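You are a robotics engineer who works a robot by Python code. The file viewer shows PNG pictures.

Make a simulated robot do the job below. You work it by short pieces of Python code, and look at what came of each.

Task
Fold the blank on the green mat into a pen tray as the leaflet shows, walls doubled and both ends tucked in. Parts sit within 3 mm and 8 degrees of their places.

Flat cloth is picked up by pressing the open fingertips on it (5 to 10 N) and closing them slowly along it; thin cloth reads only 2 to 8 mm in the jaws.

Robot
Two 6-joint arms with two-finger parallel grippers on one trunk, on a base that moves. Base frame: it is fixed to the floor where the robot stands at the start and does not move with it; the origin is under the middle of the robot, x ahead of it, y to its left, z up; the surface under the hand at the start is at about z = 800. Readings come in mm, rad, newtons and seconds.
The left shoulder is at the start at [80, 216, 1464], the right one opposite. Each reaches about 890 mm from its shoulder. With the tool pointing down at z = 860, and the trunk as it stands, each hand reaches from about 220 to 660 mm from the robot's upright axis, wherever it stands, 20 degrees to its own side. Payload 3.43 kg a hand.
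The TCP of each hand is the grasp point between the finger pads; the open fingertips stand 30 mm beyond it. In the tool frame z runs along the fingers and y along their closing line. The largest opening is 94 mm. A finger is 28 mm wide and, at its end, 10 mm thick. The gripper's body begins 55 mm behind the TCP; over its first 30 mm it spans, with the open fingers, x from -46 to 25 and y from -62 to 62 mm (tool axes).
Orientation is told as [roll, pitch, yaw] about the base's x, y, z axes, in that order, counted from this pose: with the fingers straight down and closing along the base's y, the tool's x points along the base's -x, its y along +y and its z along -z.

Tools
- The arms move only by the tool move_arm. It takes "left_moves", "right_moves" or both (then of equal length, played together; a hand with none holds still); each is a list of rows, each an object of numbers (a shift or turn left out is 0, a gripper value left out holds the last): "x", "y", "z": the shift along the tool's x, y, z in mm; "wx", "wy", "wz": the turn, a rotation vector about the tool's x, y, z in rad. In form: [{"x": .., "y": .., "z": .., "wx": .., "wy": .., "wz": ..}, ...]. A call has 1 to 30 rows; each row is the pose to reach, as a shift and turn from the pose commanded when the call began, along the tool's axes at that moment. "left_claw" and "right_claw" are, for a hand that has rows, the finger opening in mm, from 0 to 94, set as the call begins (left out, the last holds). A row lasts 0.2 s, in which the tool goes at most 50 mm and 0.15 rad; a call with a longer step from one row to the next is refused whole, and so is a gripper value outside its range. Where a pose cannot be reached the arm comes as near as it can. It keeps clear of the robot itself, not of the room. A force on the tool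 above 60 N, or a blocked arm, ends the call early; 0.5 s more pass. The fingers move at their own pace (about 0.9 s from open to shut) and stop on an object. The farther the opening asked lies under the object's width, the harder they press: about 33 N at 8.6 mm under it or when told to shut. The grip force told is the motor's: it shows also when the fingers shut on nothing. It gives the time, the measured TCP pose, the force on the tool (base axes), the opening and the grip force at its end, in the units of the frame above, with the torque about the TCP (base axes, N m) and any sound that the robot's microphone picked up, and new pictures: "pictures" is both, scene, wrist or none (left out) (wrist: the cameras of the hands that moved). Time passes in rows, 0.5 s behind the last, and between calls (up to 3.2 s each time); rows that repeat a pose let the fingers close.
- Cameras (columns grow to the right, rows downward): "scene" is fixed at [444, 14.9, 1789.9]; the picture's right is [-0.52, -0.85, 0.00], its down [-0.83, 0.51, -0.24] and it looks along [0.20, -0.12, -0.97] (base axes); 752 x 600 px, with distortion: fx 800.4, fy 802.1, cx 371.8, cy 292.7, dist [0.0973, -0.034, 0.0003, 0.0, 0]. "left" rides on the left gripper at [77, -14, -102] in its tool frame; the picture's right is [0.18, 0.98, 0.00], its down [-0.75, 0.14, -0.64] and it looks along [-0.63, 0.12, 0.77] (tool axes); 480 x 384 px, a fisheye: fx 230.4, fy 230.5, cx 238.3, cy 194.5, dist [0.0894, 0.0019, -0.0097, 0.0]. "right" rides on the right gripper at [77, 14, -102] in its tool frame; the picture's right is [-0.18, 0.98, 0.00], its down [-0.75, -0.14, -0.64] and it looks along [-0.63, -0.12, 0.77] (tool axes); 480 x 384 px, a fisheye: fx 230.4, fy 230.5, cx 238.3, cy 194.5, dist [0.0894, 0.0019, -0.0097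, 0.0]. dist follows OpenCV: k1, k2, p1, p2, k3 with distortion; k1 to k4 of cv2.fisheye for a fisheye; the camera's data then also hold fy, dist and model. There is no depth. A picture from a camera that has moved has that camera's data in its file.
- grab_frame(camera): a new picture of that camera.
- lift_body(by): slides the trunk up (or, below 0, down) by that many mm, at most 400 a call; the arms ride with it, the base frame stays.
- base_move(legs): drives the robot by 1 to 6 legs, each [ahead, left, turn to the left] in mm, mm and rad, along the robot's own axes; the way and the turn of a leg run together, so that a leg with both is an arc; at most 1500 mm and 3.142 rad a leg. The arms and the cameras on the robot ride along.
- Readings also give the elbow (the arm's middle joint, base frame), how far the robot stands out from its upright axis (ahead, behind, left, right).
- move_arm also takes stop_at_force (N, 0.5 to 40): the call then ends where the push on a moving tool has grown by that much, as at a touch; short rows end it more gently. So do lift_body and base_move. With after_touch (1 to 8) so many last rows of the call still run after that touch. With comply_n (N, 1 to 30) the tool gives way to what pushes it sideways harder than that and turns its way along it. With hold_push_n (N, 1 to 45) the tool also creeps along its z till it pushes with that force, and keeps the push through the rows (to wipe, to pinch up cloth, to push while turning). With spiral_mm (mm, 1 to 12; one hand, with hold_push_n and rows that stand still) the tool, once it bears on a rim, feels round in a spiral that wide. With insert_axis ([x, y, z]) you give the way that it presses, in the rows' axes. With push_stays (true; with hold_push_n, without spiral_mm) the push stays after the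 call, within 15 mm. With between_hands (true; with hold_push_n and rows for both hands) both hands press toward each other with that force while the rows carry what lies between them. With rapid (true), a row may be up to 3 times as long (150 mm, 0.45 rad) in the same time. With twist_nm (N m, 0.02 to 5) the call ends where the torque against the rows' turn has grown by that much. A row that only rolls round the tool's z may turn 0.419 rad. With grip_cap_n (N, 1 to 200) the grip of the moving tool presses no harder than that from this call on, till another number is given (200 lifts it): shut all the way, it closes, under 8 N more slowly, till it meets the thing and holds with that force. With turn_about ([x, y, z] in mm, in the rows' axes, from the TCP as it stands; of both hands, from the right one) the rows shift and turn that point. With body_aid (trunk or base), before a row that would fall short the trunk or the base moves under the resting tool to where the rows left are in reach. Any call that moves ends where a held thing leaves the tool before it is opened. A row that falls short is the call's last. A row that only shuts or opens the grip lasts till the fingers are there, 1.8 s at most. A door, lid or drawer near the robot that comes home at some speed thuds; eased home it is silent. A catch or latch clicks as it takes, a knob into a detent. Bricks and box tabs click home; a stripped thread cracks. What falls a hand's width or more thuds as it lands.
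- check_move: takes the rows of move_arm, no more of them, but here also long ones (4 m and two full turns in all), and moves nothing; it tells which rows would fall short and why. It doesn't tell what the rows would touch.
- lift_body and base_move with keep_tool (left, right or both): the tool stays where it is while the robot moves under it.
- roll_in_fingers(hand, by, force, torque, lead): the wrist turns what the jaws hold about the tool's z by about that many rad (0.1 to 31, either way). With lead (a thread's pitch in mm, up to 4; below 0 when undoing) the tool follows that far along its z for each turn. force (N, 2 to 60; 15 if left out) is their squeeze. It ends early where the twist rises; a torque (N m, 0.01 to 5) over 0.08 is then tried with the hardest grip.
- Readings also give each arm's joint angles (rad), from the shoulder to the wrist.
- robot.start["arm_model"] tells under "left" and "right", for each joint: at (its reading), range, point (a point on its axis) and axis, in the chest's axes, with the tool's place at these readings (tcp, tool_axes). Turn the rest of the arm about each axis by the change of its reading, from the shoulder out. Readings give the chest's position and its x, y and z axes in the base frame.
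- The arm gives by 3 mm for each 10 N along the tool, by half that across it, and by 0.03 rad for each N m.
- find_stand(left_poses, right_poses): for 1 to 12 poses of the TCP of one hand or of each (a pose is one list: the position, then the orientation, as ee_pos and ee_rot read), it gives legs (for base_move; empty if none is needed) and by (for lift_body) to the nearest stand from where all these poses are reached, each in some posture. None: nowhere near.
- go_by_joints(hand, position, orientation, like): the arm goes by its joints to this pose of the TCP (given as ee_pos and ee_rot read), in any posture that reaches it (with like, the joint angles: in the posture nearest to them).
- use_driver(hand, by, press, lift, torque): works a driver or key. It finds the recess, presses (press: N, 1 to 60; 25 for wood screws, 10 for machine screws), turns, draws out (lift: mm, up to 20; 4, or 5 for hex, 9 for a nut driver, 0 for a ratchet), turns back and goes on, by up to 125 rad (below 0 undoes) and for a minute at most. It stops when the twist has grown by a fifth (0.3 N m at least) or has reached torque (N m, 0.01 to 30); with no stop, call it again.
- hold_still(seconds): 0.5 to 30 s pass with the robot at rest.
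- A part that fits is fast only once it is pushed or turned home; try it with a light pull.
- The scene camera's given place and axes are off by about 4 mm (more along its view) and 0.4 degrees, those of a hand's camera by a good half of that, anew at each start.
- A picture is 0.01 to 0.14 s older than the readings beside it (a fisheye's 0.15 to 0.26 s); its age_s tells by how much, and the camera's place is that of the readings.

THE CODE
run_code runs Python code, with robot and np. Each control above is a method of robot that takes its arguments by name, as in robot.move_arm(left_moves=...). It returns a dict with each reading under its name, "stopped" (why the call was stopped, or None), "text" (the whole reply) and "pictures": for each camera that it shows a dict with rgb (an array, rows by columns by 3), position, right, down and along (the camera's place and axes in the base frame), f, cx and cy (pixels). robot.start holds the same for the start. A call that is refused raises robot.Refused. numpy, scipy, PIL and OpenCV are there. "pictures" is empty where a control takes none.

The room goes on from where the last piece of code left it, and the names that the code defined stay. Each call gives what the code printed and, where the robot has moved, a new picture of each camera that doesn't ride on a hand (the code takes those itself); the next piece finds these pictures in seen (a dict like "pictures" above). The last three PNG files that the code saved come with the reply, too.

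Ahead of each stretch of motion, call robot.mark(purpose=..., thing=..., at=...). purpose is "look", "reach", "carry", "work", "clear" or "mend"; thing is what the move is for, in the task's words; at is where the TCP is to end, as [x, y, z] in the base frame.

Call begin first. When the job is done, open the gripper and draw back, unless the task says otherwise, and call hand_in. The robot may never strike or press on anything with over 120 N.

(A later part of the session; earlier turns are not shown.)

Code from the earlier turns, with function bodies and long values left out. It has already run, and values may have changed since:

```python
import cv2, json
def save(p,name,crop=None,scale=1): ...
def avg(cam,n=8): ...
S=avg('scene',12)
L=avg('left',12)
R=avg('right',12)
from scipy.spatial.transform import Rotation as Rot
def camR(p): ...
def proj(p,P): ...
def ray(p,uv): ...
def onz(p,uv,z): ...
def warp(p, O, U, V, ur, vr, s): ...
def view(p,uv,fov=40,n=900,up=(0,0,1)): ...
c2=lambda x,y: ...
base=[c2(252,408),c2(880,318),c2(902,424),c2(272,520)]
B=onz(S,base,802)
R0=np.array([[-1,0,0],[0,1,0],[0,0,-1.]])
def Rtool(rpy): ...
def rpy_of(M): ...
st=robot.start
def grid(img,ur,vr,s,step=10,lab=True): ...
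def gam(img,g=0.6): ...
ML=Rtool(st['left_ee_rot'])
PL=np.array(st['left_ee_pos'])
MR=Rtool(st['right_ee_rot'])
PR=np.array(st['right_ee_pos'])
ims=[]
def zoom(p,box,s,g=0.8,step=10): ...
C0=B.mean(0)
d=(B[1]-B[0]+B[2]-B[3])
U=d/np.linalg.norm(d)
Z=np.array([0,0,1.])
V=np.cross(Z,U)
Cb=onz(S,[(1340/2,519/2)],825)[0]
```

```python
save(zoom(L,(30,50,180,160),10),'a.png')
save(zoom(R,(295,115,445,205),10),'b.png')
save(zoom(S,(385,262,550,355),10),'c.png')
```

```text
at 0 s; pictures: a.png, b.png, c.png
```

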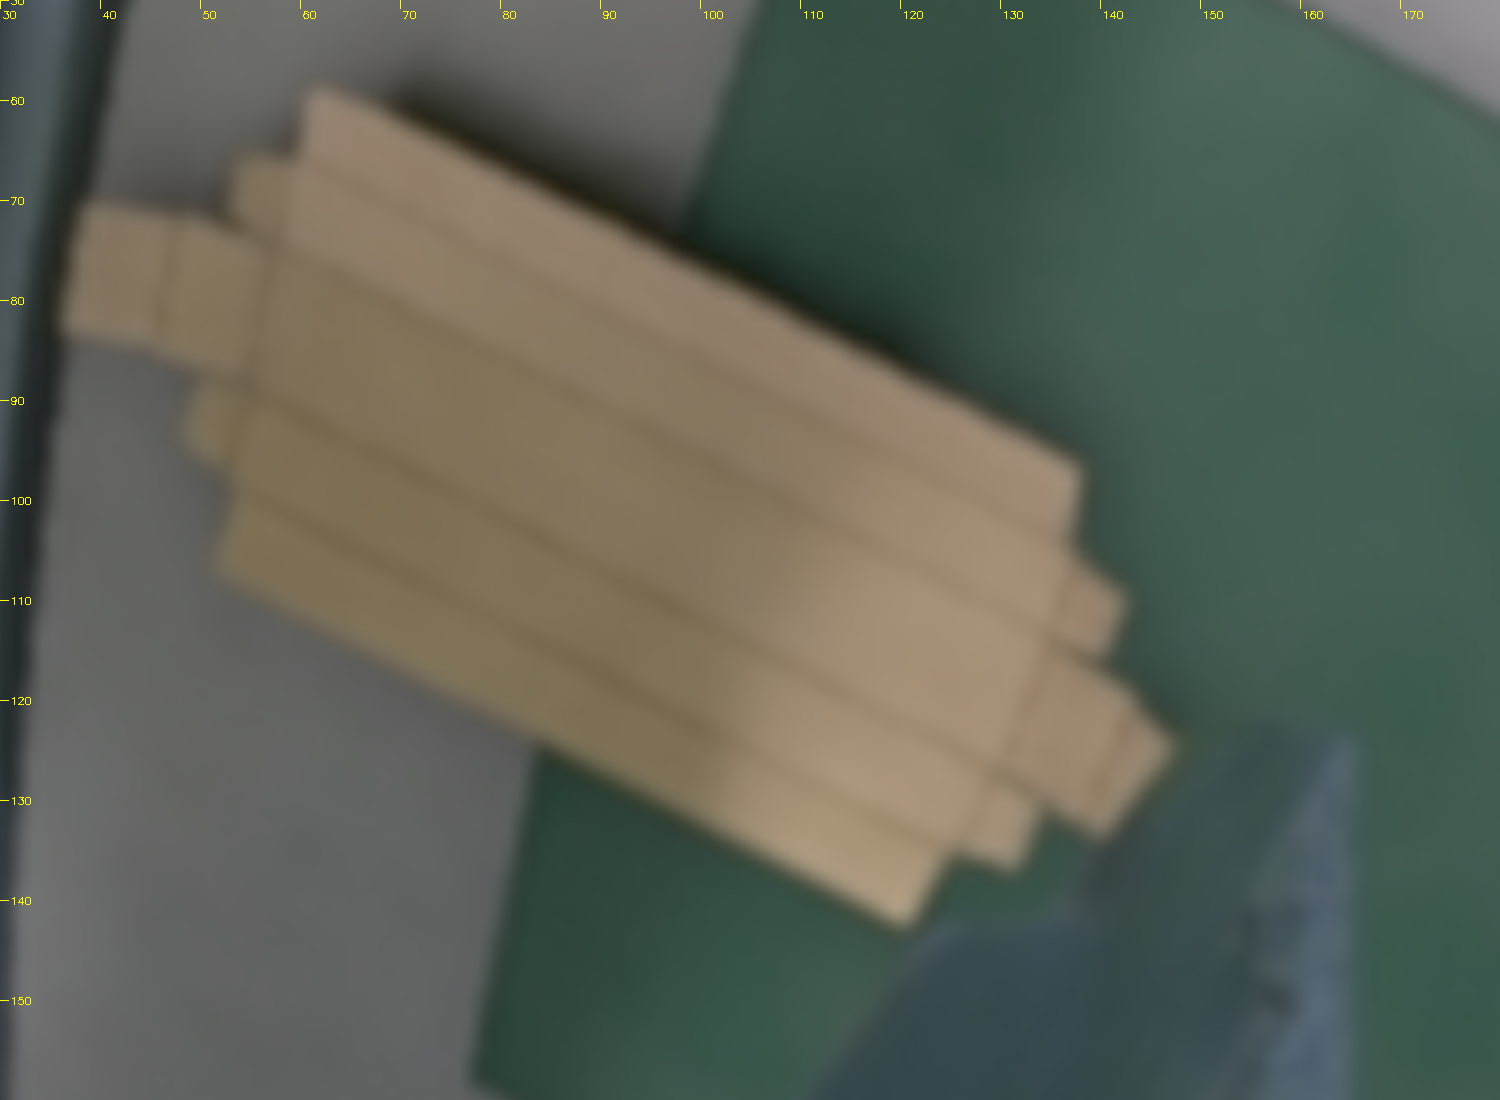

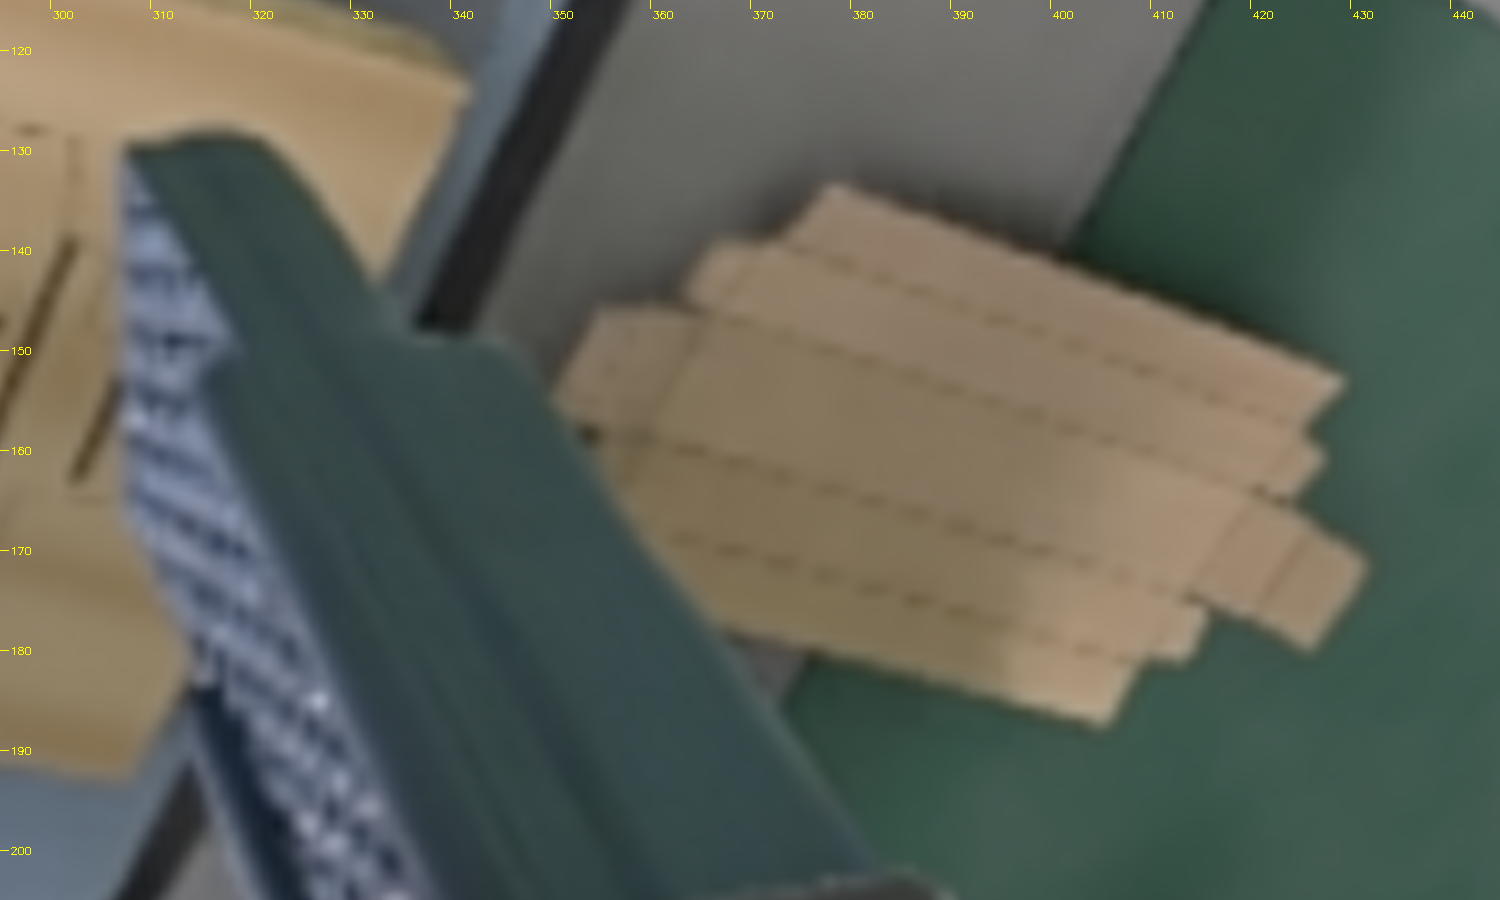

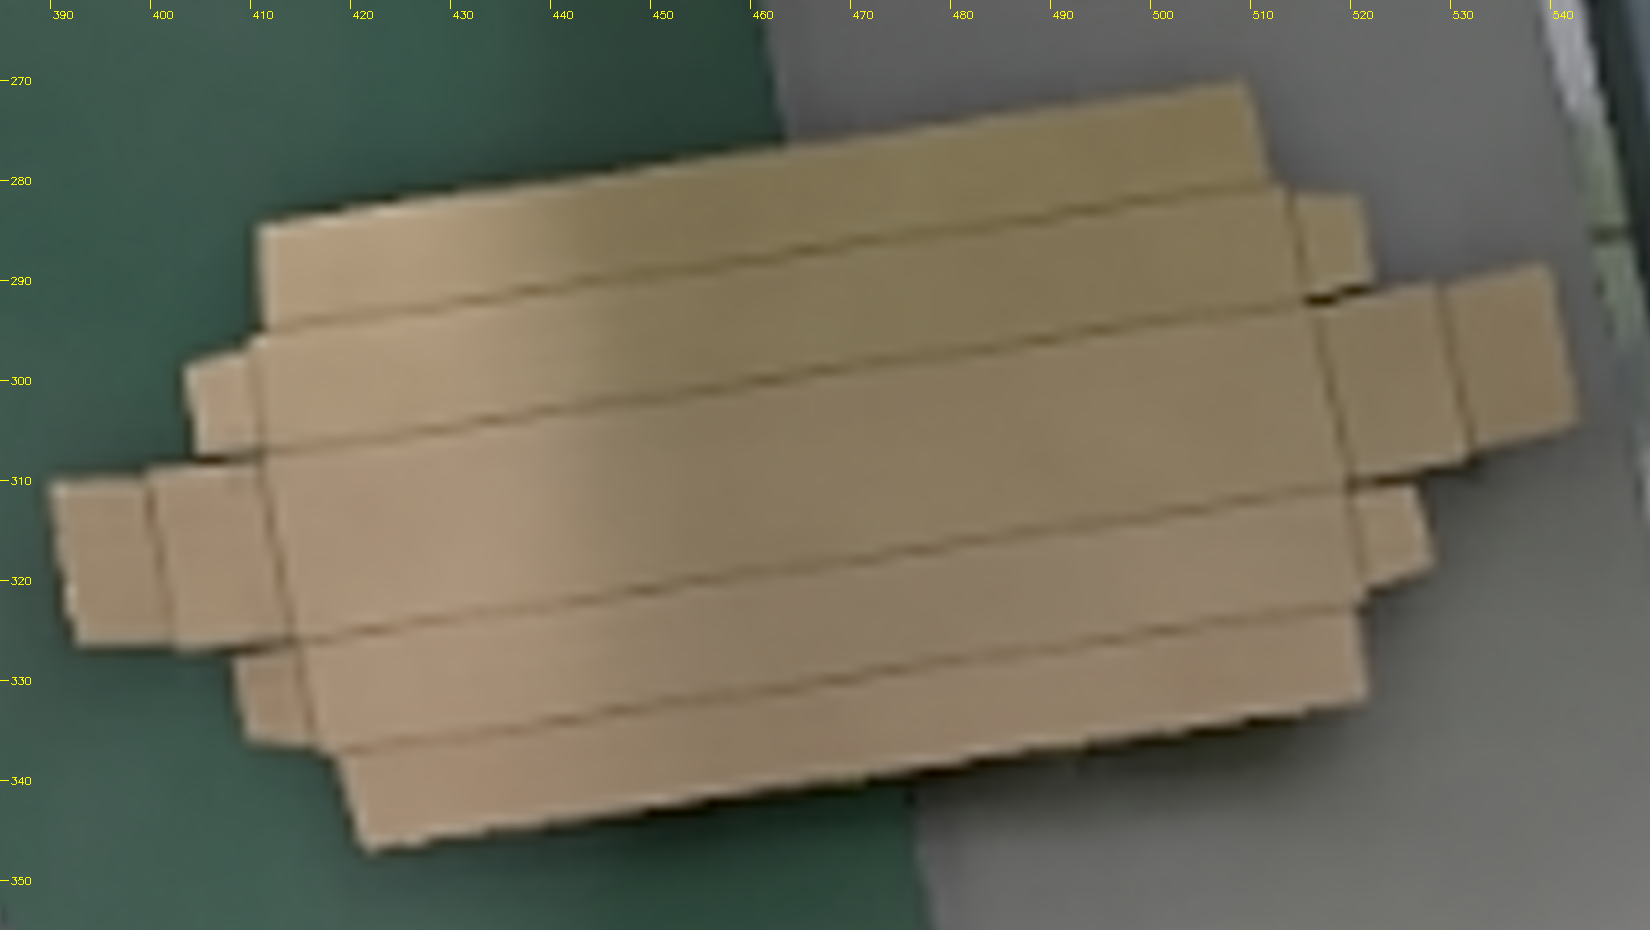

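```python
from scipy.optimize import least_squares
DIM=dict(a=66.7,b=12.,h=15.3,hi=13.5,ci=3.5,el=8.5,he=15.5,ht=13.5,bt=10.7,be=11.5,e0=1.2,e1=13.)
def verts(q,D=None):
    D=D or DIM; r=np.radians; o={}
    for s,sv in(('F',1),('N',-1)):
        a1=r(q['w'+s]); a2=a1+r(q['i'+s])
        d1=np.array([0,sv*np.cos(a1),np.sin(a1)]); n1=np.array([0,-sv*np.sin(a1),np.cos(a1)]); d2=np.array([0,sv*np.cos(a2),np.sin(a2)])
        for e,su in(('L',-1),('R',1)):
            ex=np.array([su,0,0.]); b=np.array([su*D['a'],sv*D['b'],0]); k=s+e
            o['b'+k]=b; o['w'+k]=b+d1*D['h']-ex*0.4; o['i0'+k]=b+d1*D['h']-ex*2.3; o['i1'+k]=b+d1*D['h']+d2*D['hi']-ex*D['ci']
            ae=r(q['e'+k]); de=ex*np.cos(ae)+n1*np.sin(ae)
            o['r0'+k]=b+d1*0.8-ex*0.4; o['r1'+k]=b+d1*(D['h']-1.2)-ex*0.4
            o['e0'+k]=b+d1*D['e0']+de*D['el']-ex*0.4; o['e1'+k]=b+d1*D['e1']+de*D['el']-ex*0.4
            b1=r(q['n'+e]); b2=b1+r(q['t'+e]); f1=np.array([su*np.cos(b1),0,np.sin(b1)]); f2=np.array([su*np.cos(b2),0,np.sin(b2)])
            o['m'+k]=np.array([su*D['a'],sv*D['be'],0]); o['n'+k]=o['m'+k]+f1*D['he']
            o['s'+k]=np.array([su*D['a'],sv*D['bt'],0])+f1*D['he']; o['t'+k]=o['s'+k]+f2*D['ht']
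    M=frameM(q); c=np.array([q['x'],q['y'],q['z']])
    return {k:c+M@v for k,v in o.items()}
def frameM(q):
    return Rot.from_euler('ZYX',[q['yaw']-90,q.get('pitch',0),q.get('roll',0)],degrees=True).as_matrix()
PANELS=[['bFL','bFR','bNR','bNL']]+[['b'+s+'L','b'+s+'R','w'+s+'R','w'+s+'L'] for s in'FN']+[['i0'+s+'L','i0'+s+'R','i1'+s+'R','i1'+s+'L'] for s in'FN']+[['r0'+k,'r1'+k,'e1'+k,'e0'+k] for k in('FL','FR','NL','NR')]+[['mF'+e,'mN'+e,'nN'+e,'nF'+e] for e in'LR']+[['sF'+e,'sN'+e,'tN'+e,'tF'+e] for e in'LR']
def corr(p,c):
    p=dict(p); M=camR(p); p['position']=p['position']+np.asarray(c[:3])@M
    M2=Rot.from_rotvec(np.radians(c[3:6])).as_matrix()@M; p['right'],p['down'],p['along']=M2; return p
def zz(o,s,d): return {k:(o[0]+v[0]/s,o[1]+v[1]/s) for k,v in d.items()}
oL=zz((30,50),10,dict(i1NR=(312,85),i1NL=(1085,463),i1FL=(908,932),i1FR=(213,572),tNR=(82,203),tFR=(58,333),tNL=(1177,742),tFL=(1105,840),bNR=(278,245),bFR=(250,390),bNL=(1045,635),bFL=(990,770),e1NR=(237,152),e1FR=(182,440),e1NL=(1130,597),e1FL=(1017,872),nNR=(180,210),nFR=(155,350),nNL=(1135,695)))
oR=zz((295,115),10,dict(i1NR=(830,182),i1NL=(1347,378),i1FL=(1105,730),tNL=(1369,563),tFL=(1313,655),tNR=(602,308),tFR=(550,400),bNR=(700,315),bFR=(645,440),bNL=(1255,490),bFL=(1188,595),e1NL=(1327,457),e1FL=(1185,663),e1NR=(718,242),nNL=(1313,520),nFL=(1252,620)))
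oS=zz((385,262),10,dict(i1FL=(256,226),i1FR=(1245,78),i1NR=(1369,702),i1NL=(365,853),bFL=(262,457),bFR=(1312,300),bNR=(1348,485),bNL=(296,640),tFL=(49,483),tNL=(76,646),tFR=(1548,263),tNR=(1580,425),nFL=(147,470),nNL=(176,652),nFR=(1440,282),nNR=(1475,458),e1FL=(183,366),e1FR=(1362,195),e1NR=(1435,567),e1NL=(246,742),e0FL=(197,455),e0FR=(1375,282),e0NR=(1415,484),e0NL=(233,656)))
Q=dict(x=C0[0],y=C0[1],z=801,yaw=-22.8,wF=12,wN=12,iF=12,iN=12,eFL=10,eFR=10,eNL=10,eNR=10,nL=15,nR=15,tL=20,tR=20)
# finger tip inner corners (tool frame) seen in hand cams
fL=[((14,-47,30),(165.3,123.2)),((-14,-47,30),(165.5,163.5)),((14,47,30),(315.3,150.3)),((-14,47,30),(302.5,182.5))]
fR=[((14,47,30),(307,129.5)),((-14,47,30),(307.3,166.5)),((14,-47,30),(162.5,154.5)),((-14,-47,30),(175.5,185))]
qk=list(Q); dk=list(DIM); D0=dict(DIM)
def res(x):
    q=dict(zip(qk,x)); D=dict(zip(dk,x[len(qk):])); c=x[len(qk)+len(dk):].reshape(3,6); vs=verts(q,D); r=[]
    for p,o,cc,sg in((S,oS,c[0],(4,.4)),(L,oL,c[1],(2.3,.25)),(R,oR,c[2],(2.3,.25))):
        pc=corr(p,cc); r+=list(((proj(pc,[vs[k] for k in o])-np.array(list(o.values())))/0.4).ravel()); r+=list(cc[:3]/sg[0])+list(cc[3:]/sg[1])
    for p,cc,f,M,P in((L,c[1],fL,ML,PL),(R,c[2],fR,MR,PR)):
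        r+=list(((proj(corr(p,cc),[P+M@np.array(a) for a,b in f])-np.array([b for a,b in f]))/1.0).ravel())
    r+=[(D[k]-D0[k])/1 for k in dk]
    return np.array(r)
sol=least_squares(res,np.r_[list(Q.values()),list(DIM.values()),np.zeros(18)]); x=sol.x
sd=np.sqrt(np.diag(np.linalg.inv(sol.jac.T@sol.jac)))
np.set_printoptions(precision=2,suppress=True,linewidth=160)
for k,v,s in zip(qk+dk,x,sd): print(k,round(v,2),'+-',round(s,2))
print(x[-18:].reshape(3,6)); print(np.sqrt(np.mean(sol.fun**2))); print(sol.fun[-28:-12])
import importlib.util as iu; print([m for m in('numba','matplotlib') if iu.find_spec(m)])
```

```text
x 568.81 +- 1.05
y -203.07 +- 0.66
z 799.98 +- 1.61
yaw -22.97 +- 0.15
wF 10.4 +- 9.01
wN 0.18 +- 3.53
iF 3.17 +- 19.57
iN 21.67 +- 6.63
eFL 4.08 +- 13.01
eFR -1.97 +- 11.59
eNL 11.28 +- 6.46
eNR 19.55 +- 6.4
nL 8.09 +- 2.32
nR 12.96 +- 2.98
tL 30.39 +- 3.9
tR 16.53 +- 5.94
a 67.27 +- 0.22
b 12.05 +- 0.17
h 15.68 +- 0.73
hi 13.82 +- 0.72
ci 3.54 +- 0.25
el 8.98 +- 0.27
he 15.83 +- 0.26
ht 13.77 +- 0.31
bt 10.25 +- 0.18
be 11.57 +- 0.2
e0 1.31 +- 0.3
e1 12.51 +- 0.27
[[ 1.61  0.36  1.1   0.11 -0.06 -0.09]
 [ 0.24 -0.26  5.93 -0.16 -0.14 -0.27]
 [ 2.3  -2.49  1.32 -0.14  0.06  0.22]]
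1.2300859075235833
[ 0.88  0.99  0.38 -0.29  0.07 -1.29 -1.51  0.66 -0.37 -0.27 -0.08  0.13 -0.04 -1.24  0.86  1.07]
[]
at 0 s; pictures: none, as the robot has not moved
```

```python
CC=x[-18:].reshape(3,6).copy(); CC={'scene':CC[0],'left':CC[1],'right':CC[2]}
C=np.array([569.,-203.,800.]); yaw=np.radians(-22.95); V=np.array([np.cos(yaw),np.sin(yaw),0]); U=np.cross(V,Z)
for z in(0,100,200,300): print(z,[(round(float(p@U)),round(float(p@V))) for p in onz(S,[(545,538),(555,526),(457,428),(492,422),(520,412)],z)])
AM=st['arm_model']
def fk(h,q):
    m=AM[h]; Rm=np.eye(3); t=np.zeros(3); pts=[]
    for i in range(7):
        a=np.array(m['axis'][i]); p=np.array(m['point'][i]); pts.append(Rm@p+t)
        if np.linalg.norm(a)<.5: continue
        Ri=Rot.from_rotvec(a*(q[i]-m['at'][i])).as_matrix(); t=t+Rm@(p-Ri@p); Rm=Rm@Ri
    return Rm@np.array(m['tcp'])+t, Rm@np.array(m['tool_axes']).T, pts
def Mof(h,lean):
    # fingers close across the tray, camera outward, hand leaning outward by lean (deg)
    o=-U if h=='left' else U; a=np.radians(lean)
    z=-(Z*np.cos(a)+o*np.sin(a)); xx=o*np.cos(a)-Z*np.sin(a); return np.c_[xx,np.cross(z,xx),z]
def ik(h,P,M,chest,hd):
    Rc=Rot.from_euler('z',hd).as_matrix(); Pl=Rc.T@(P-chest); Ml=Rc.T@M; rg=np.array(AM[h]['range']); rg[2]=(-1e-6,1e-6)
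    def f(q):
        p,m,_=fk(h,q); return np.r_[p-Pl,300*Rot.from_matrix(m@Ml.T).as_rotvec()]
    s=least_squares(f,np.clip(AM[h]['at'],rg[:,0]+1e-7,rg[:,1]-1e-7),bounds=(rg[:,0],rg[:,1])); return s.x,np.linalg.norm(s.fun)
print(C@U,C@V)
for adv,dz in((0,-120),(40,-100),(60,-80),(60,0)):
    ch=V*adv+U*(C@U)+Z*(1464+dz); print('adv',adv,dz)
    for u,z,lean in((-40,0,0),(-40,0,25),(-115,0,0),(-85,5,45),(-40,60,15),(0,0,0),(-85,5,-15),(-120,150,10)):
        M=Mof('left',lean); q,e=ik('left',C+U*u+Z*z-30*M[:,2],M,ch,yaw); print('  ',u,z,lean,q,round(e,1))
```

```text
0 [(162, 258), (188, 278), (19, 509), (97, 511), (162, 523)]
100 [(143, 266), (167, 285), (7, 503), (81, 505), (143, 516)]
200 [(123, 274), (146, 292), (-4, 497), (65, 499), (123, 510)]
300 [(104, 282), (125, 299), (-16, 491), (50, 493), (104, 503)]
-34.93722188285078 603.1163988212462
adv 0 -120
   -40 0 0 [-0.32  0.59  0.    1.   -0.   -1.59 -1.25] 0.0
   -40 0 25 [-0.15  0.52  0.    1.06  0.43 -1.52 -1.44] 0.0
   -115 0 0 [-0.19  0.52  0.    1.12 -0.   -1.64 -1.38] 0.0
   -85 5 45 [ 0.07  0.53  0.    0.91  0.78 -1.52 -1.71] 0.0
   -40 60 15 [-0.22  0.54  0.    1.26  0.26 -1.73 -1.3 ] 0.0
   0 0 0 [-0.39  0.65  0.    0.9  -0.   -1.55 -1.18] 0.0
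   -85 5 -15 [-0.35  0.62  0.    0.95 -0.25 -1.66 -1.23] 0.0
   -120 150 10 [-0.11  0.58  0.    1.47  0.2  -2.01 -1.38] 9.9
adv 40 -100
   -40 0 0 [-0.35  0.46  0.    1.15 -0.   -1.62 -1.22] 0.0
   -40 0 25 [-0.16  0.39  0.    1.21  0.43 -1.53 -1.42] 0.0
   -115 0 0 [-0.21  0.4   0.    1.26 -0.   -1.66 -1.37] 0.0
   -85 5 45 [ 0.07  0.39  0.    1.06  0.78 -1.54 -1.7 ] 0.0
   -40 60 15 [-0.23  0.41  0.    1.4   0.26 -1.74 -1.28] 0.0
   0 0 0 [-0.42  0.52  0.    1.07 -0.   -1.58 -1.15] 0.0
   -85 5 -15 [-0.38  0.48  0.    1.11 -0.24 -1.69 -1.21] 0.0
   -120 150 10 [-0.11  0.45  0.    1.62  0.2  -2.01 -1.37] 14.8
adv 60 -80
   -40 0 0 [-0.36  0.41  0.    1.18 -0.   -1.59 -1.21] 0.0
   -40 0 25 [-0.16  0.33  0.    1.23  0.43 -1.49 -1.43] 0.0
   -115 0 0 [-0.21  0.34  0.    1.29 -0.   -1.63 -1.36] 0.0
   -85 5 45 [ 0.08  0.34  0.    1.08  0.78 -1.52 -1.73] 0.0
   -40 60 15 [-0.24  0.35  0.    1.43  0.26 -1.71 -1.28] 0.0
   0 0 0 [-0.44  0.46  0.    1.1  -0.   -1.56 -1.13] 0.0
   -85 5 -15 [-0.39  0.43  0.    1.14 -0.24 -1.67 -1.19] 0.0
   -120 150 10 [-0.12  0.38  0.    1.68  0.19 -2.01 -1.36] 8.6
adv 60 0
   -40 0 0 [-0.36  0.48  0.    0.8  -0.   -1.28 -1.21] 0.0
   -40 0 25 [-0.16  0.41  0.    0.84  0.46 -1.22 -1.56] 0.0
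   -115 0 0 [-0.21  0.39  0.    0.94 -0.   -1.34 -1.36] 0.0
   -85 5 45 [ 0.08  0.52  0.    0.51  0.84 -1.24 -2.02] 0.7
   -40 60 15 [-0.24  0.36  0.    1.17  0.26 -1.47 -1.35] 0.0
   0 0 0 [-0.44  0.56  0.    0.66 -0.   -1.22 -1.13] 0.2
   -85 5 -15 [-0.39  0.52  0.    0.73 -0.25 -1.36 -1.11] 0.0
   -120 150 10 [-0.12  0.32  0.    1.52  0.18 -1.82 -1.41] 0.0
at 0 s; pictures: none, as the robot has not moved
```

```python
robot.mark(purpose='reach',thing='blank on the green mat',at=[564,-195,963])
r=robot.base_move(legs=[[75,18,-0.40]]); print(r['text'])
r=robot.lift_body(by=-50); print(r['text'])
ST=r
def cap(cam,n=6):
    p=avg(cam,n); q=corr(p,CC[cam]); q['raw']=p; q['cam']=cam; return q
L1=cap('left'); R1=cap('right')
save(L1,'a.png',scale=2); save(R1,'b.png',scale=2)
```

```text
t: 1.8
left_ee_pos: [560.0, -197.5, 1013.6]
left_ee_rot: [0.0, 0.0, -0.402]
left_wrist_force: [0.4, 0.6, -0.1]
left_wrist_torque: [-0.03, -0.03, 0.02]
left_grip_width: 94.1
left_grasp_force: 0.2
left_joint angles: [-0.443, 0.415, 0.0, 1.496, 0.0, -1.909, 0.443]
left_elbow: [352.5, 36.5, 1148.8]
right_ee_pos: [281.0, -573.9, 1013.7]
right_ee_rot: [-0.003, -0.004, -0.4]
right_wrist_force: [0.1, -0.1, 0.8]
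right_wrist_torque: [-0.03, -0.01, -0.01]
right_grip_width: 94.0
right_grasp_force: 0.0
right_joint angles: [0.613, 0.192, 0.0, 1.819, 0.0, -2.011, -0.613]
right_elbow: [120.0, -316.8, 1116.8]
trunk travel left (down, up): [-796.0, 44.0]
robot x, y, heading: [77.8, 1.6, -0.397]
stands out: [574.0, 406.0, 346.0, 513.0]
chest position: [74.8, 3.5, 1463.6]
chest axes: [[0.9202, -0.3914, 0.0012], [0.3914, 0.9202, -0.0004], [-0.0009, 0.0008, 1.0]]
t: 3.0
left_ee_pos: [560.5, -198.3, 963.6]
left_ee_rot: [0.0, 0.001, -0.402]
left_wrist_force: [0.1, 0.3, 0.6]
left_wrist_torque: [0.01, 0.03, 0.0]
left_grip_width: 94.1
left_grasp_force: 0.0
left_joint angles: [-0.443, 0.415, 0.0, 1.496, 0.0, -1.911, 0.443]
left_elbow: [353.5, 36.9, 1096.7]
right_ee_pos: [280.7, -575.4, 961.6]
right_ee_rot: [-0.003, -0.002, -0.4]
right_wrist_force: [0.8, 0.5, -0.5]
right_wrist_torque: [-0.02, -0.02, -0.01]
right_grip_width: 94.0
right_grasp_force: 0.1
right_joint angles: [0.613, 0.194, 0.0, 1.82, 0.0, -2.011, -0.613]
right_elbow: [120.4, -316.4, 1066.0]
trunk travel left (down, up): [-746.0, 94.0]
robot x, y, heading: [78.0, 1.4, -0.397]
stands out: [575.0, 406.0, 346.0, 513.0]
chest position: [75.2, 1.8, 1414.1]
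chest axes: [[0.9204, -0.3909, 0.0003], [0.3909, 0.9204, -0.0001], [-0.0002, 0.0002, 1.0]]
at 3 s; pictures: scene, a.png, b.png
```

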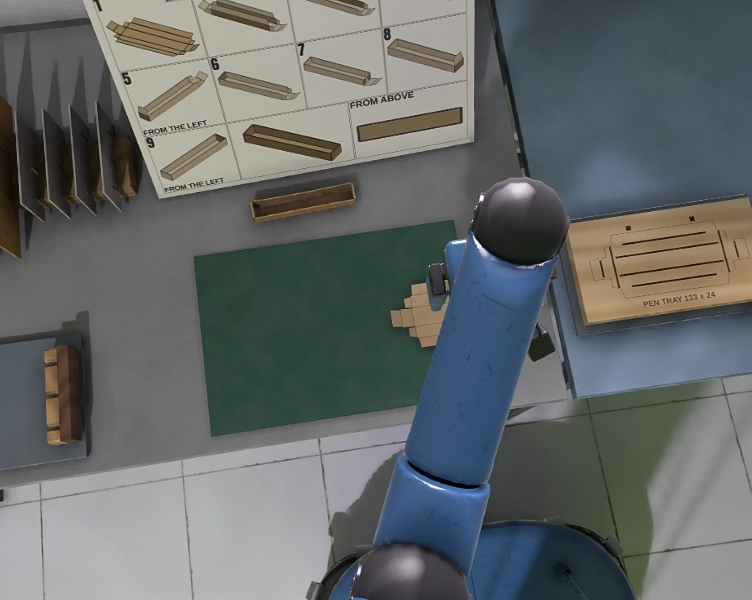

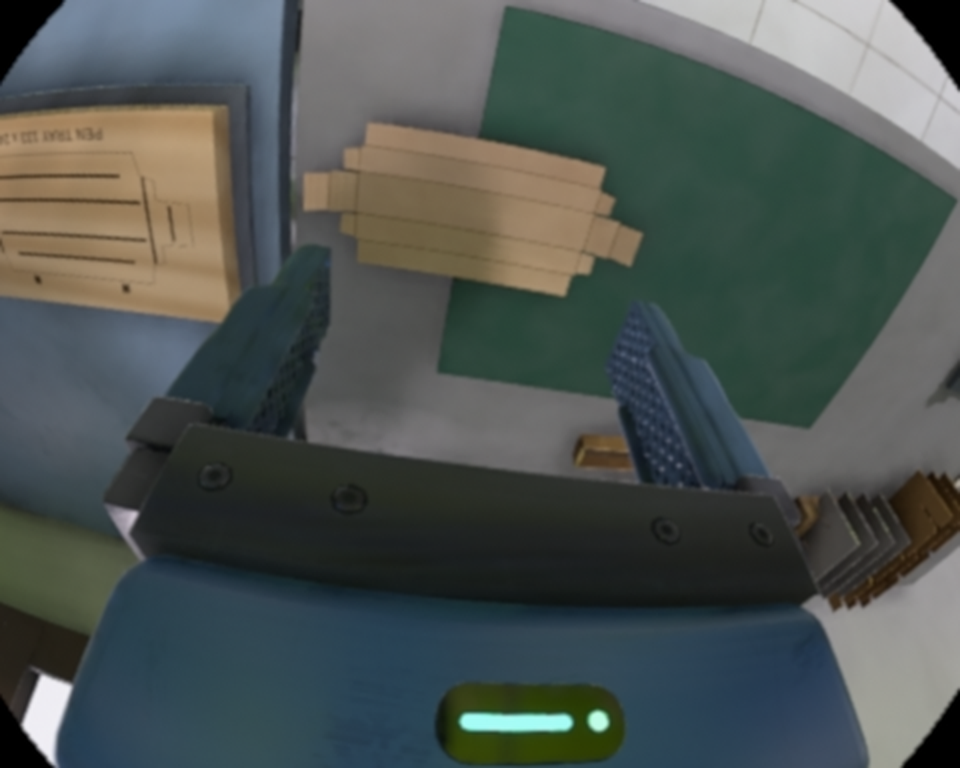

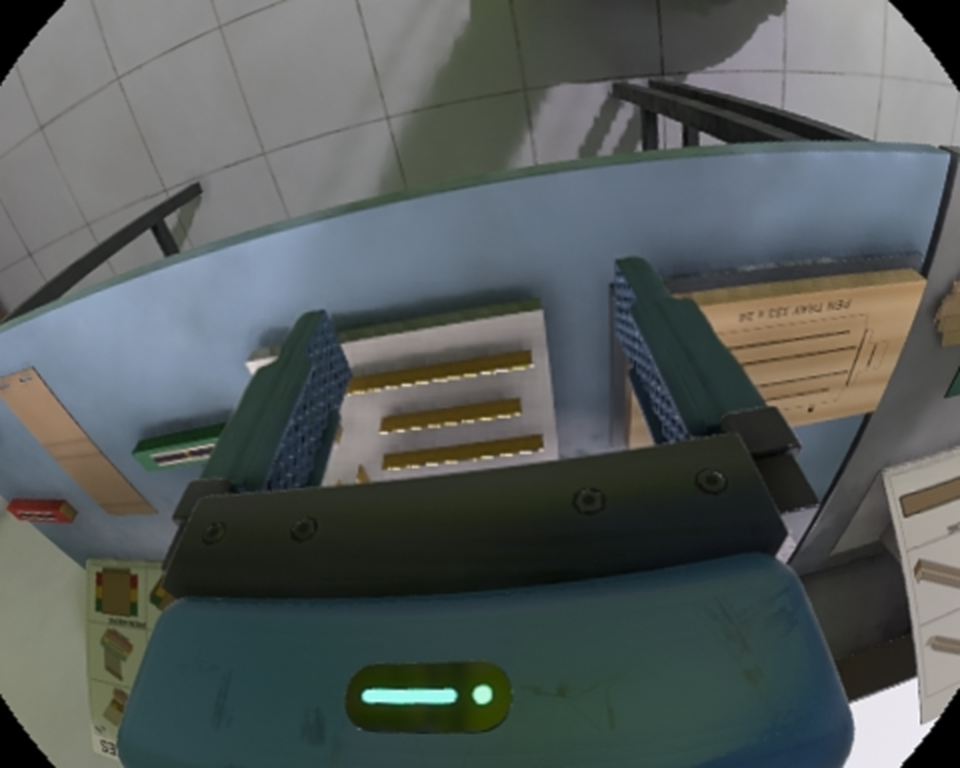

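```python
from scipy.spatial.transform import Slerp
CMD={h:[np.array(ST[h+'_ee_pos'],float),Rtool([0,0,-0.401])] for h in('left','right')}
def W(u,v,z): return C+U*u+V*v+Z*z
def T(P): return (np.asarray(P)-C)@np.c_[U,V,Z]
def pose(h,u,v,z,lean=0,ref=0):
    # ref: tool x of the fingertip point that is placed (0 middle, +14 outer corner, -14 inner corner)
    M=Mof(h,lean); return [W(u,v,z)-M@np.array([ref,0,30.]),M]
def interp(a,b,n,ease=False):
    sl=Slerp([0,1],Rot.from_matrix([a[1],b[1]])); out=[]
    for i in range(1,n+1):
        t=i/n
        if ease: t=0.5*t+0.5*(3*t*t-2*t**3)
        t=min(t,1); out.append([a[0]*(1-t)+b[0]*t,sl(t).as_matrix()])
    return out
def rows(h,ps):
    P,M=CMD[h]; o=[]
    for p,m in ps:
        d=M.T@(p-P); w=Rot.from_matrix(M.T@m).as_rotvec()
        o.append(dict(zip(('x','y','z','wx','wy','wz'),[round(float(a),5) for a in np.r_[d,w]])))
    return o
def meas(h,r=None):
    r=r or ST; return [np.array(r[h+'_ee_pos'],float),Rtool(r[h+'_ee_rot'])]
def report(r=None):
    r=r or ST
    print('t',r['t'],'stopped',r['stopped'],{k:v for k,v in r.items() if k not in robot.start})
    for h in('left','right'):
        P,M=meas(h,r); F=np.c_[U,V,Z].T; c=CMD[h]
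        print(' ',h,'tip',T(P+30*M[:,2]),'err',F@(P+30*M[:,2]-c[0]-30*c[1][:,2]),'rot',np.degrees(F@Rot.from_matrix(M@c[1].T).as_rotvec()),'F',F@np.array(r[h+'_wrist_force']),'w',r[h+'_grip_width'],'g',r[h+'_grasp_force'])
def mv(left=None,right=None,check=False,**kw):
    global ST
    a={}
    if left: a['left_moves']=rows('left',left)
    if right: a['right_moves']=rows('right',right)
    if check: print(robot.check_move(**a,**kw)['text']); return
    r=robot.move_arm(**a,**kw); ST=r
    for h,ps in(('left',left),('right',right)):
        if ps: CMD[h]=[ps[-1][0].copy(),ps[-1][1].copy()]
    report(r); return r
report()
pl=interp(CMD['left'],pose('left',-55,0,45,20),15,True)
pr=interp(CMD['right'],pose('right',50,0,45,5),15,True)
for i,p in enumerate(pr): p[0]=p[0]+Z*18*np.sin(np.pi*(i+1)/15)
mv(pl+[pose('left',-45,0,0,20,14),pose('left',-45,0,35,20,14),pose('left',-35,0,0,0)],pr+[pose('right',40,0,1,0)]*2+[pose('right',50,0,1,25,14)],check=True)
```

```text
t 3.0 stopped None {}
  left tip [ -1.01  -9.69 133.6 ] err [-0.   -0.03  0.  ] rot [-0.06  0.   -0.06] F [-0.32 -0.02  0.6 ] w 94.1 g 0.0
  right tip [ 455.43 -120.21  131.6 ] err [0.09 0.06 0.  ] rot [ 0.11 -0.17  0.06] F [-0.77  0.54 -0.5 ] w 94.0 g 0.1
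every row is in reach
at 3 s; pictures: scene
```

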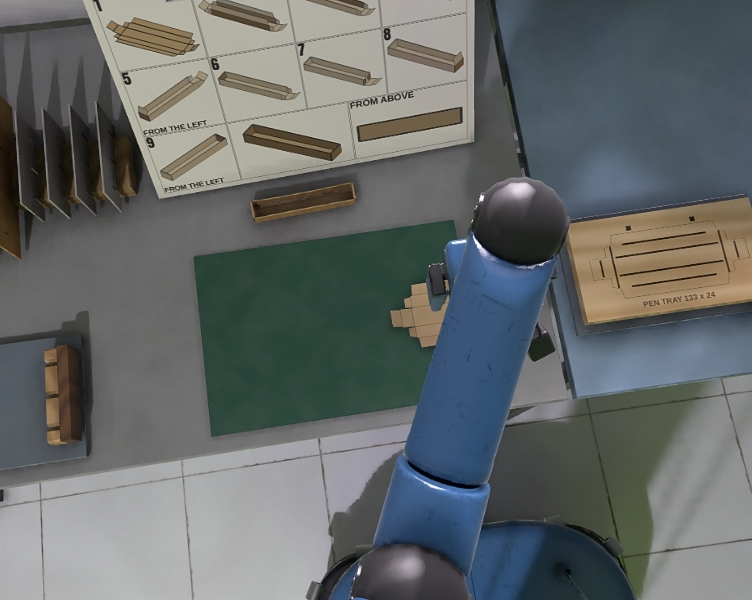

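```python
robot.mark(purpose='reach',thing='blank on the green mat',at=[float(a) for a in pl[-1][0]])
mv(pl[:6],pr[:6],left_claw=0)
L2=cap('left'); R2=cap('right')
save(L2,'a.png',scale=2); save(R2,'b.png',scale=2)
save(view(L2,(425,310),55),'c.png')
```

```text
t 4.8 stopped None {"left joints allow a turn about the tool's z of": [2.793, -3.142], "right joints allow a turn about the tool's z of": [3.665, -2.094]}
  left tip [-21.06  -4.28  98.4 ] err [ 0.33 -0.28 -1.51] rot [-0.06  0.06 -0.08] F [0.07 0.35 0.1 ] w 0.2 g 25.9
  right tip [303.06 -73.41 115.52] err [ 0.1   1.14 -0.61] rot [ 0.27 -0.16  0.21] F [-0.8  -0.67 -0.6 ] w 94.0 g 0.1
at 5 s; pictures: scene, a.png, b.png, c.png
```

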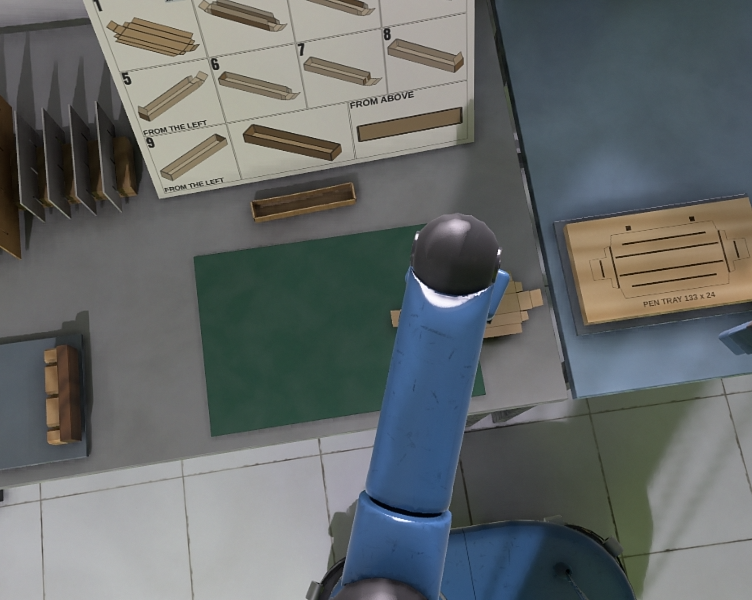

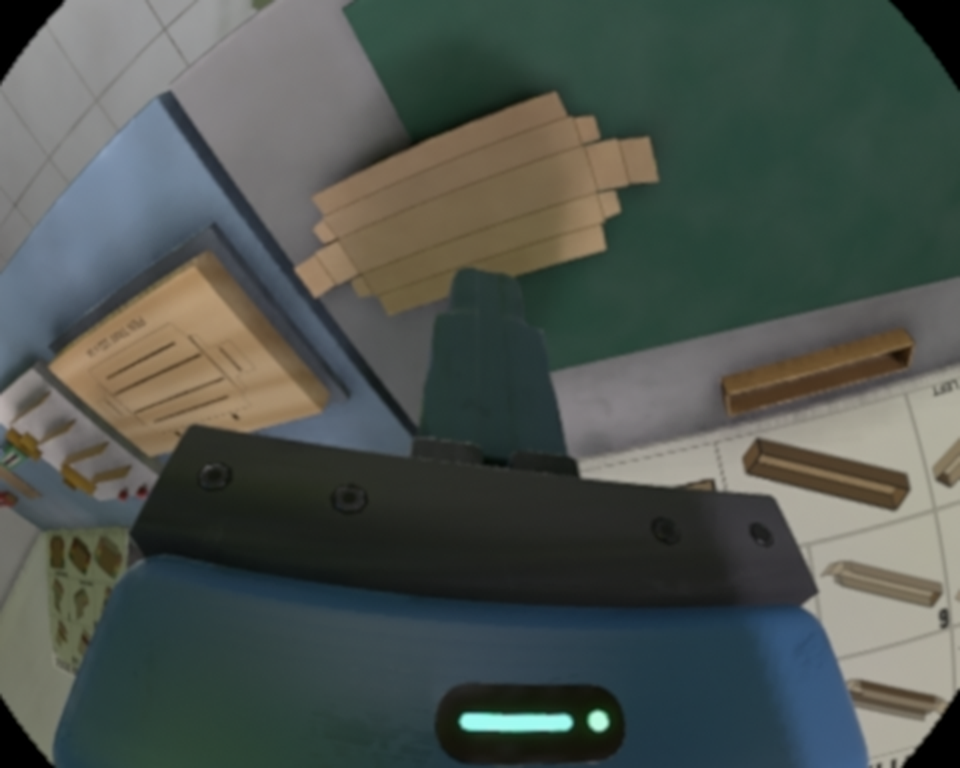

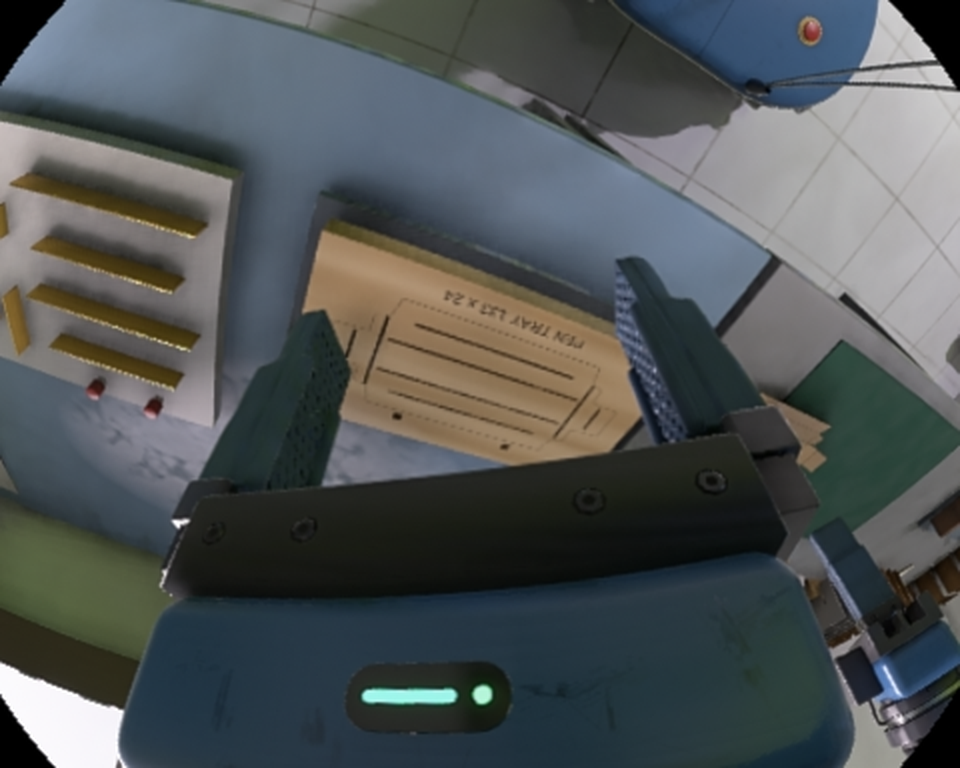

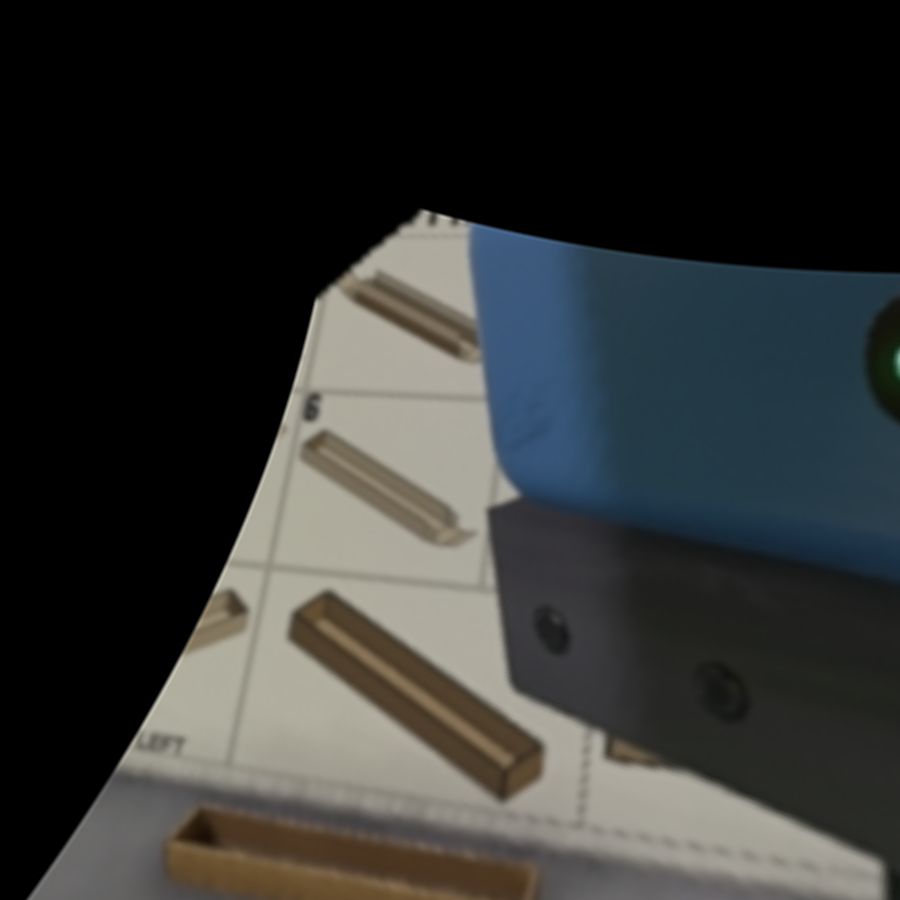

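```python
ST2=ST
mv(pl[6:],pr[6:]); ST3=ST
L3=cap('left'); R3=cap('right')
save(L3,'a.png',scale=2.5); save(R3,'b.png',scale=2.5)
```

```text
t 7.3 stopped None {"left joints allow a turn about the tool's z of": [1.571, -4.363], "right joints allow a turn about the tool's z of": [4.189, -1.745]}
  left tip [-54.51   0.83  44.4 ] err [ 0.49  0.83 -0.6 ] rot [ 0.05  0.06 -0.08] F [-0.08 -0.58 -0.1 ] w 0.2 g 25.8
  right tip [49.22 -0.36 45.91] err [-0.78 -0.36  0.91] rot [-0.06 -0.02  0.22] F [-1.2  -1.27  0.9 ] w 94.0 g 0.1
at 7 s; pictures: scene, a.png, b.png
```

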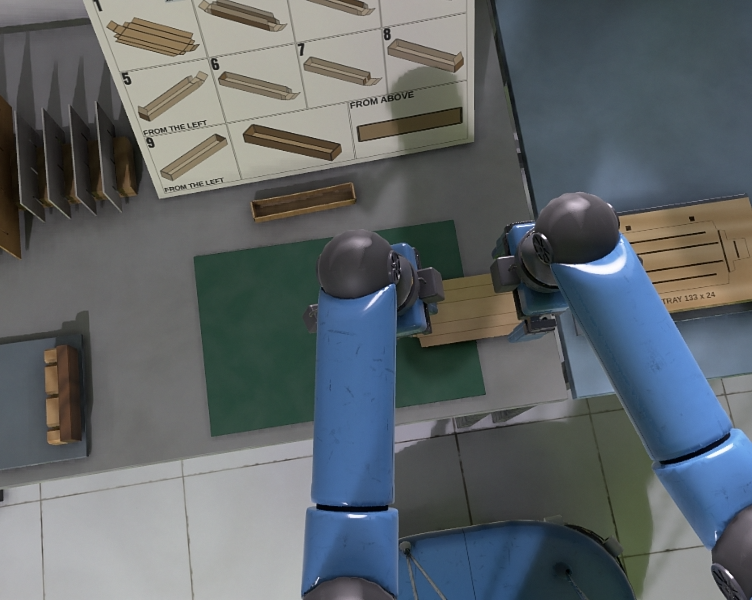

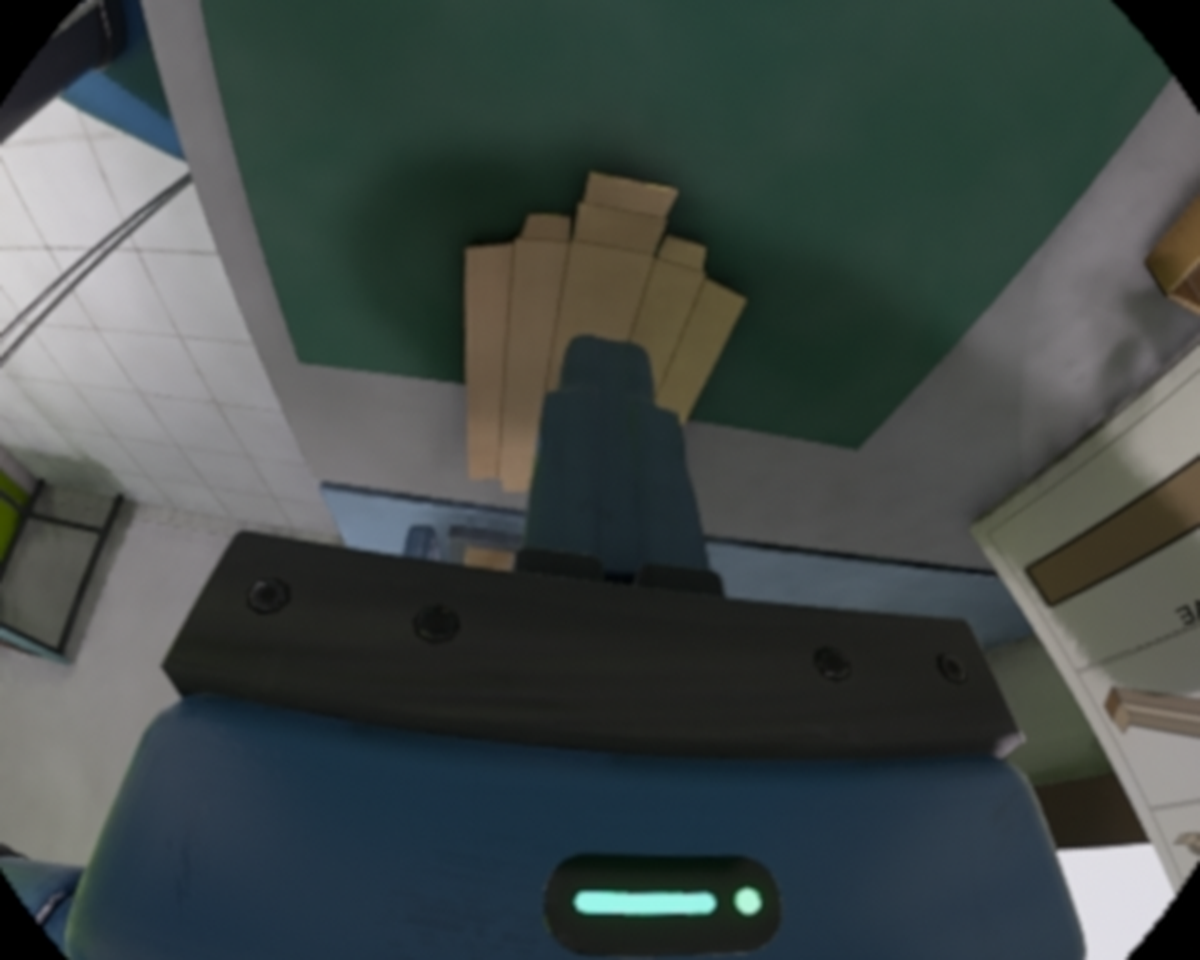

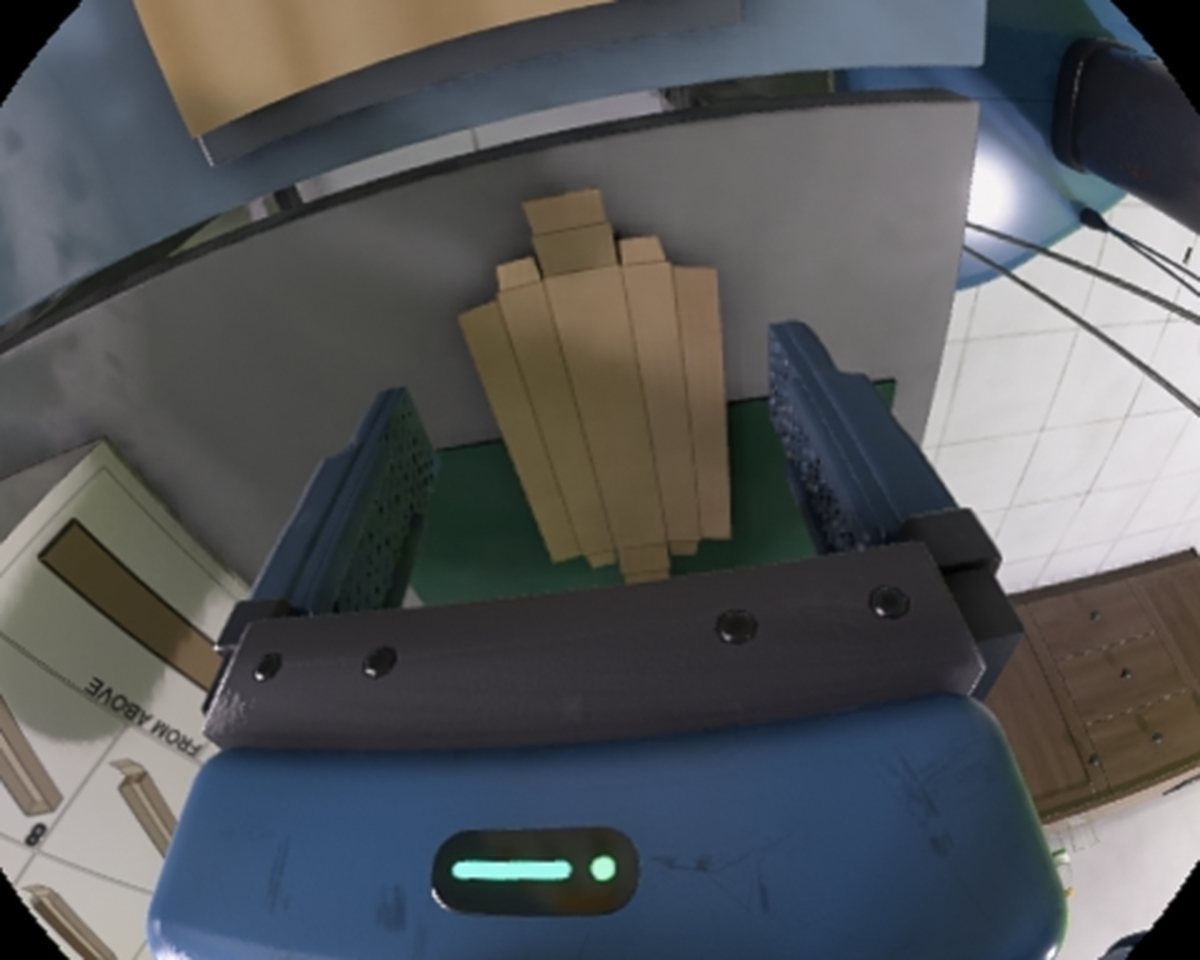

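```python
save(zoom(L2,(140,35,340,175),8),'a.png')
save(zoom(L3,(175,60,315,205),8),'b.png')
save(zoom(R3,(150,68,330,238),7),'c.png')
```

```text
at 7 s; pictures: a.png, b.png, c.png
```

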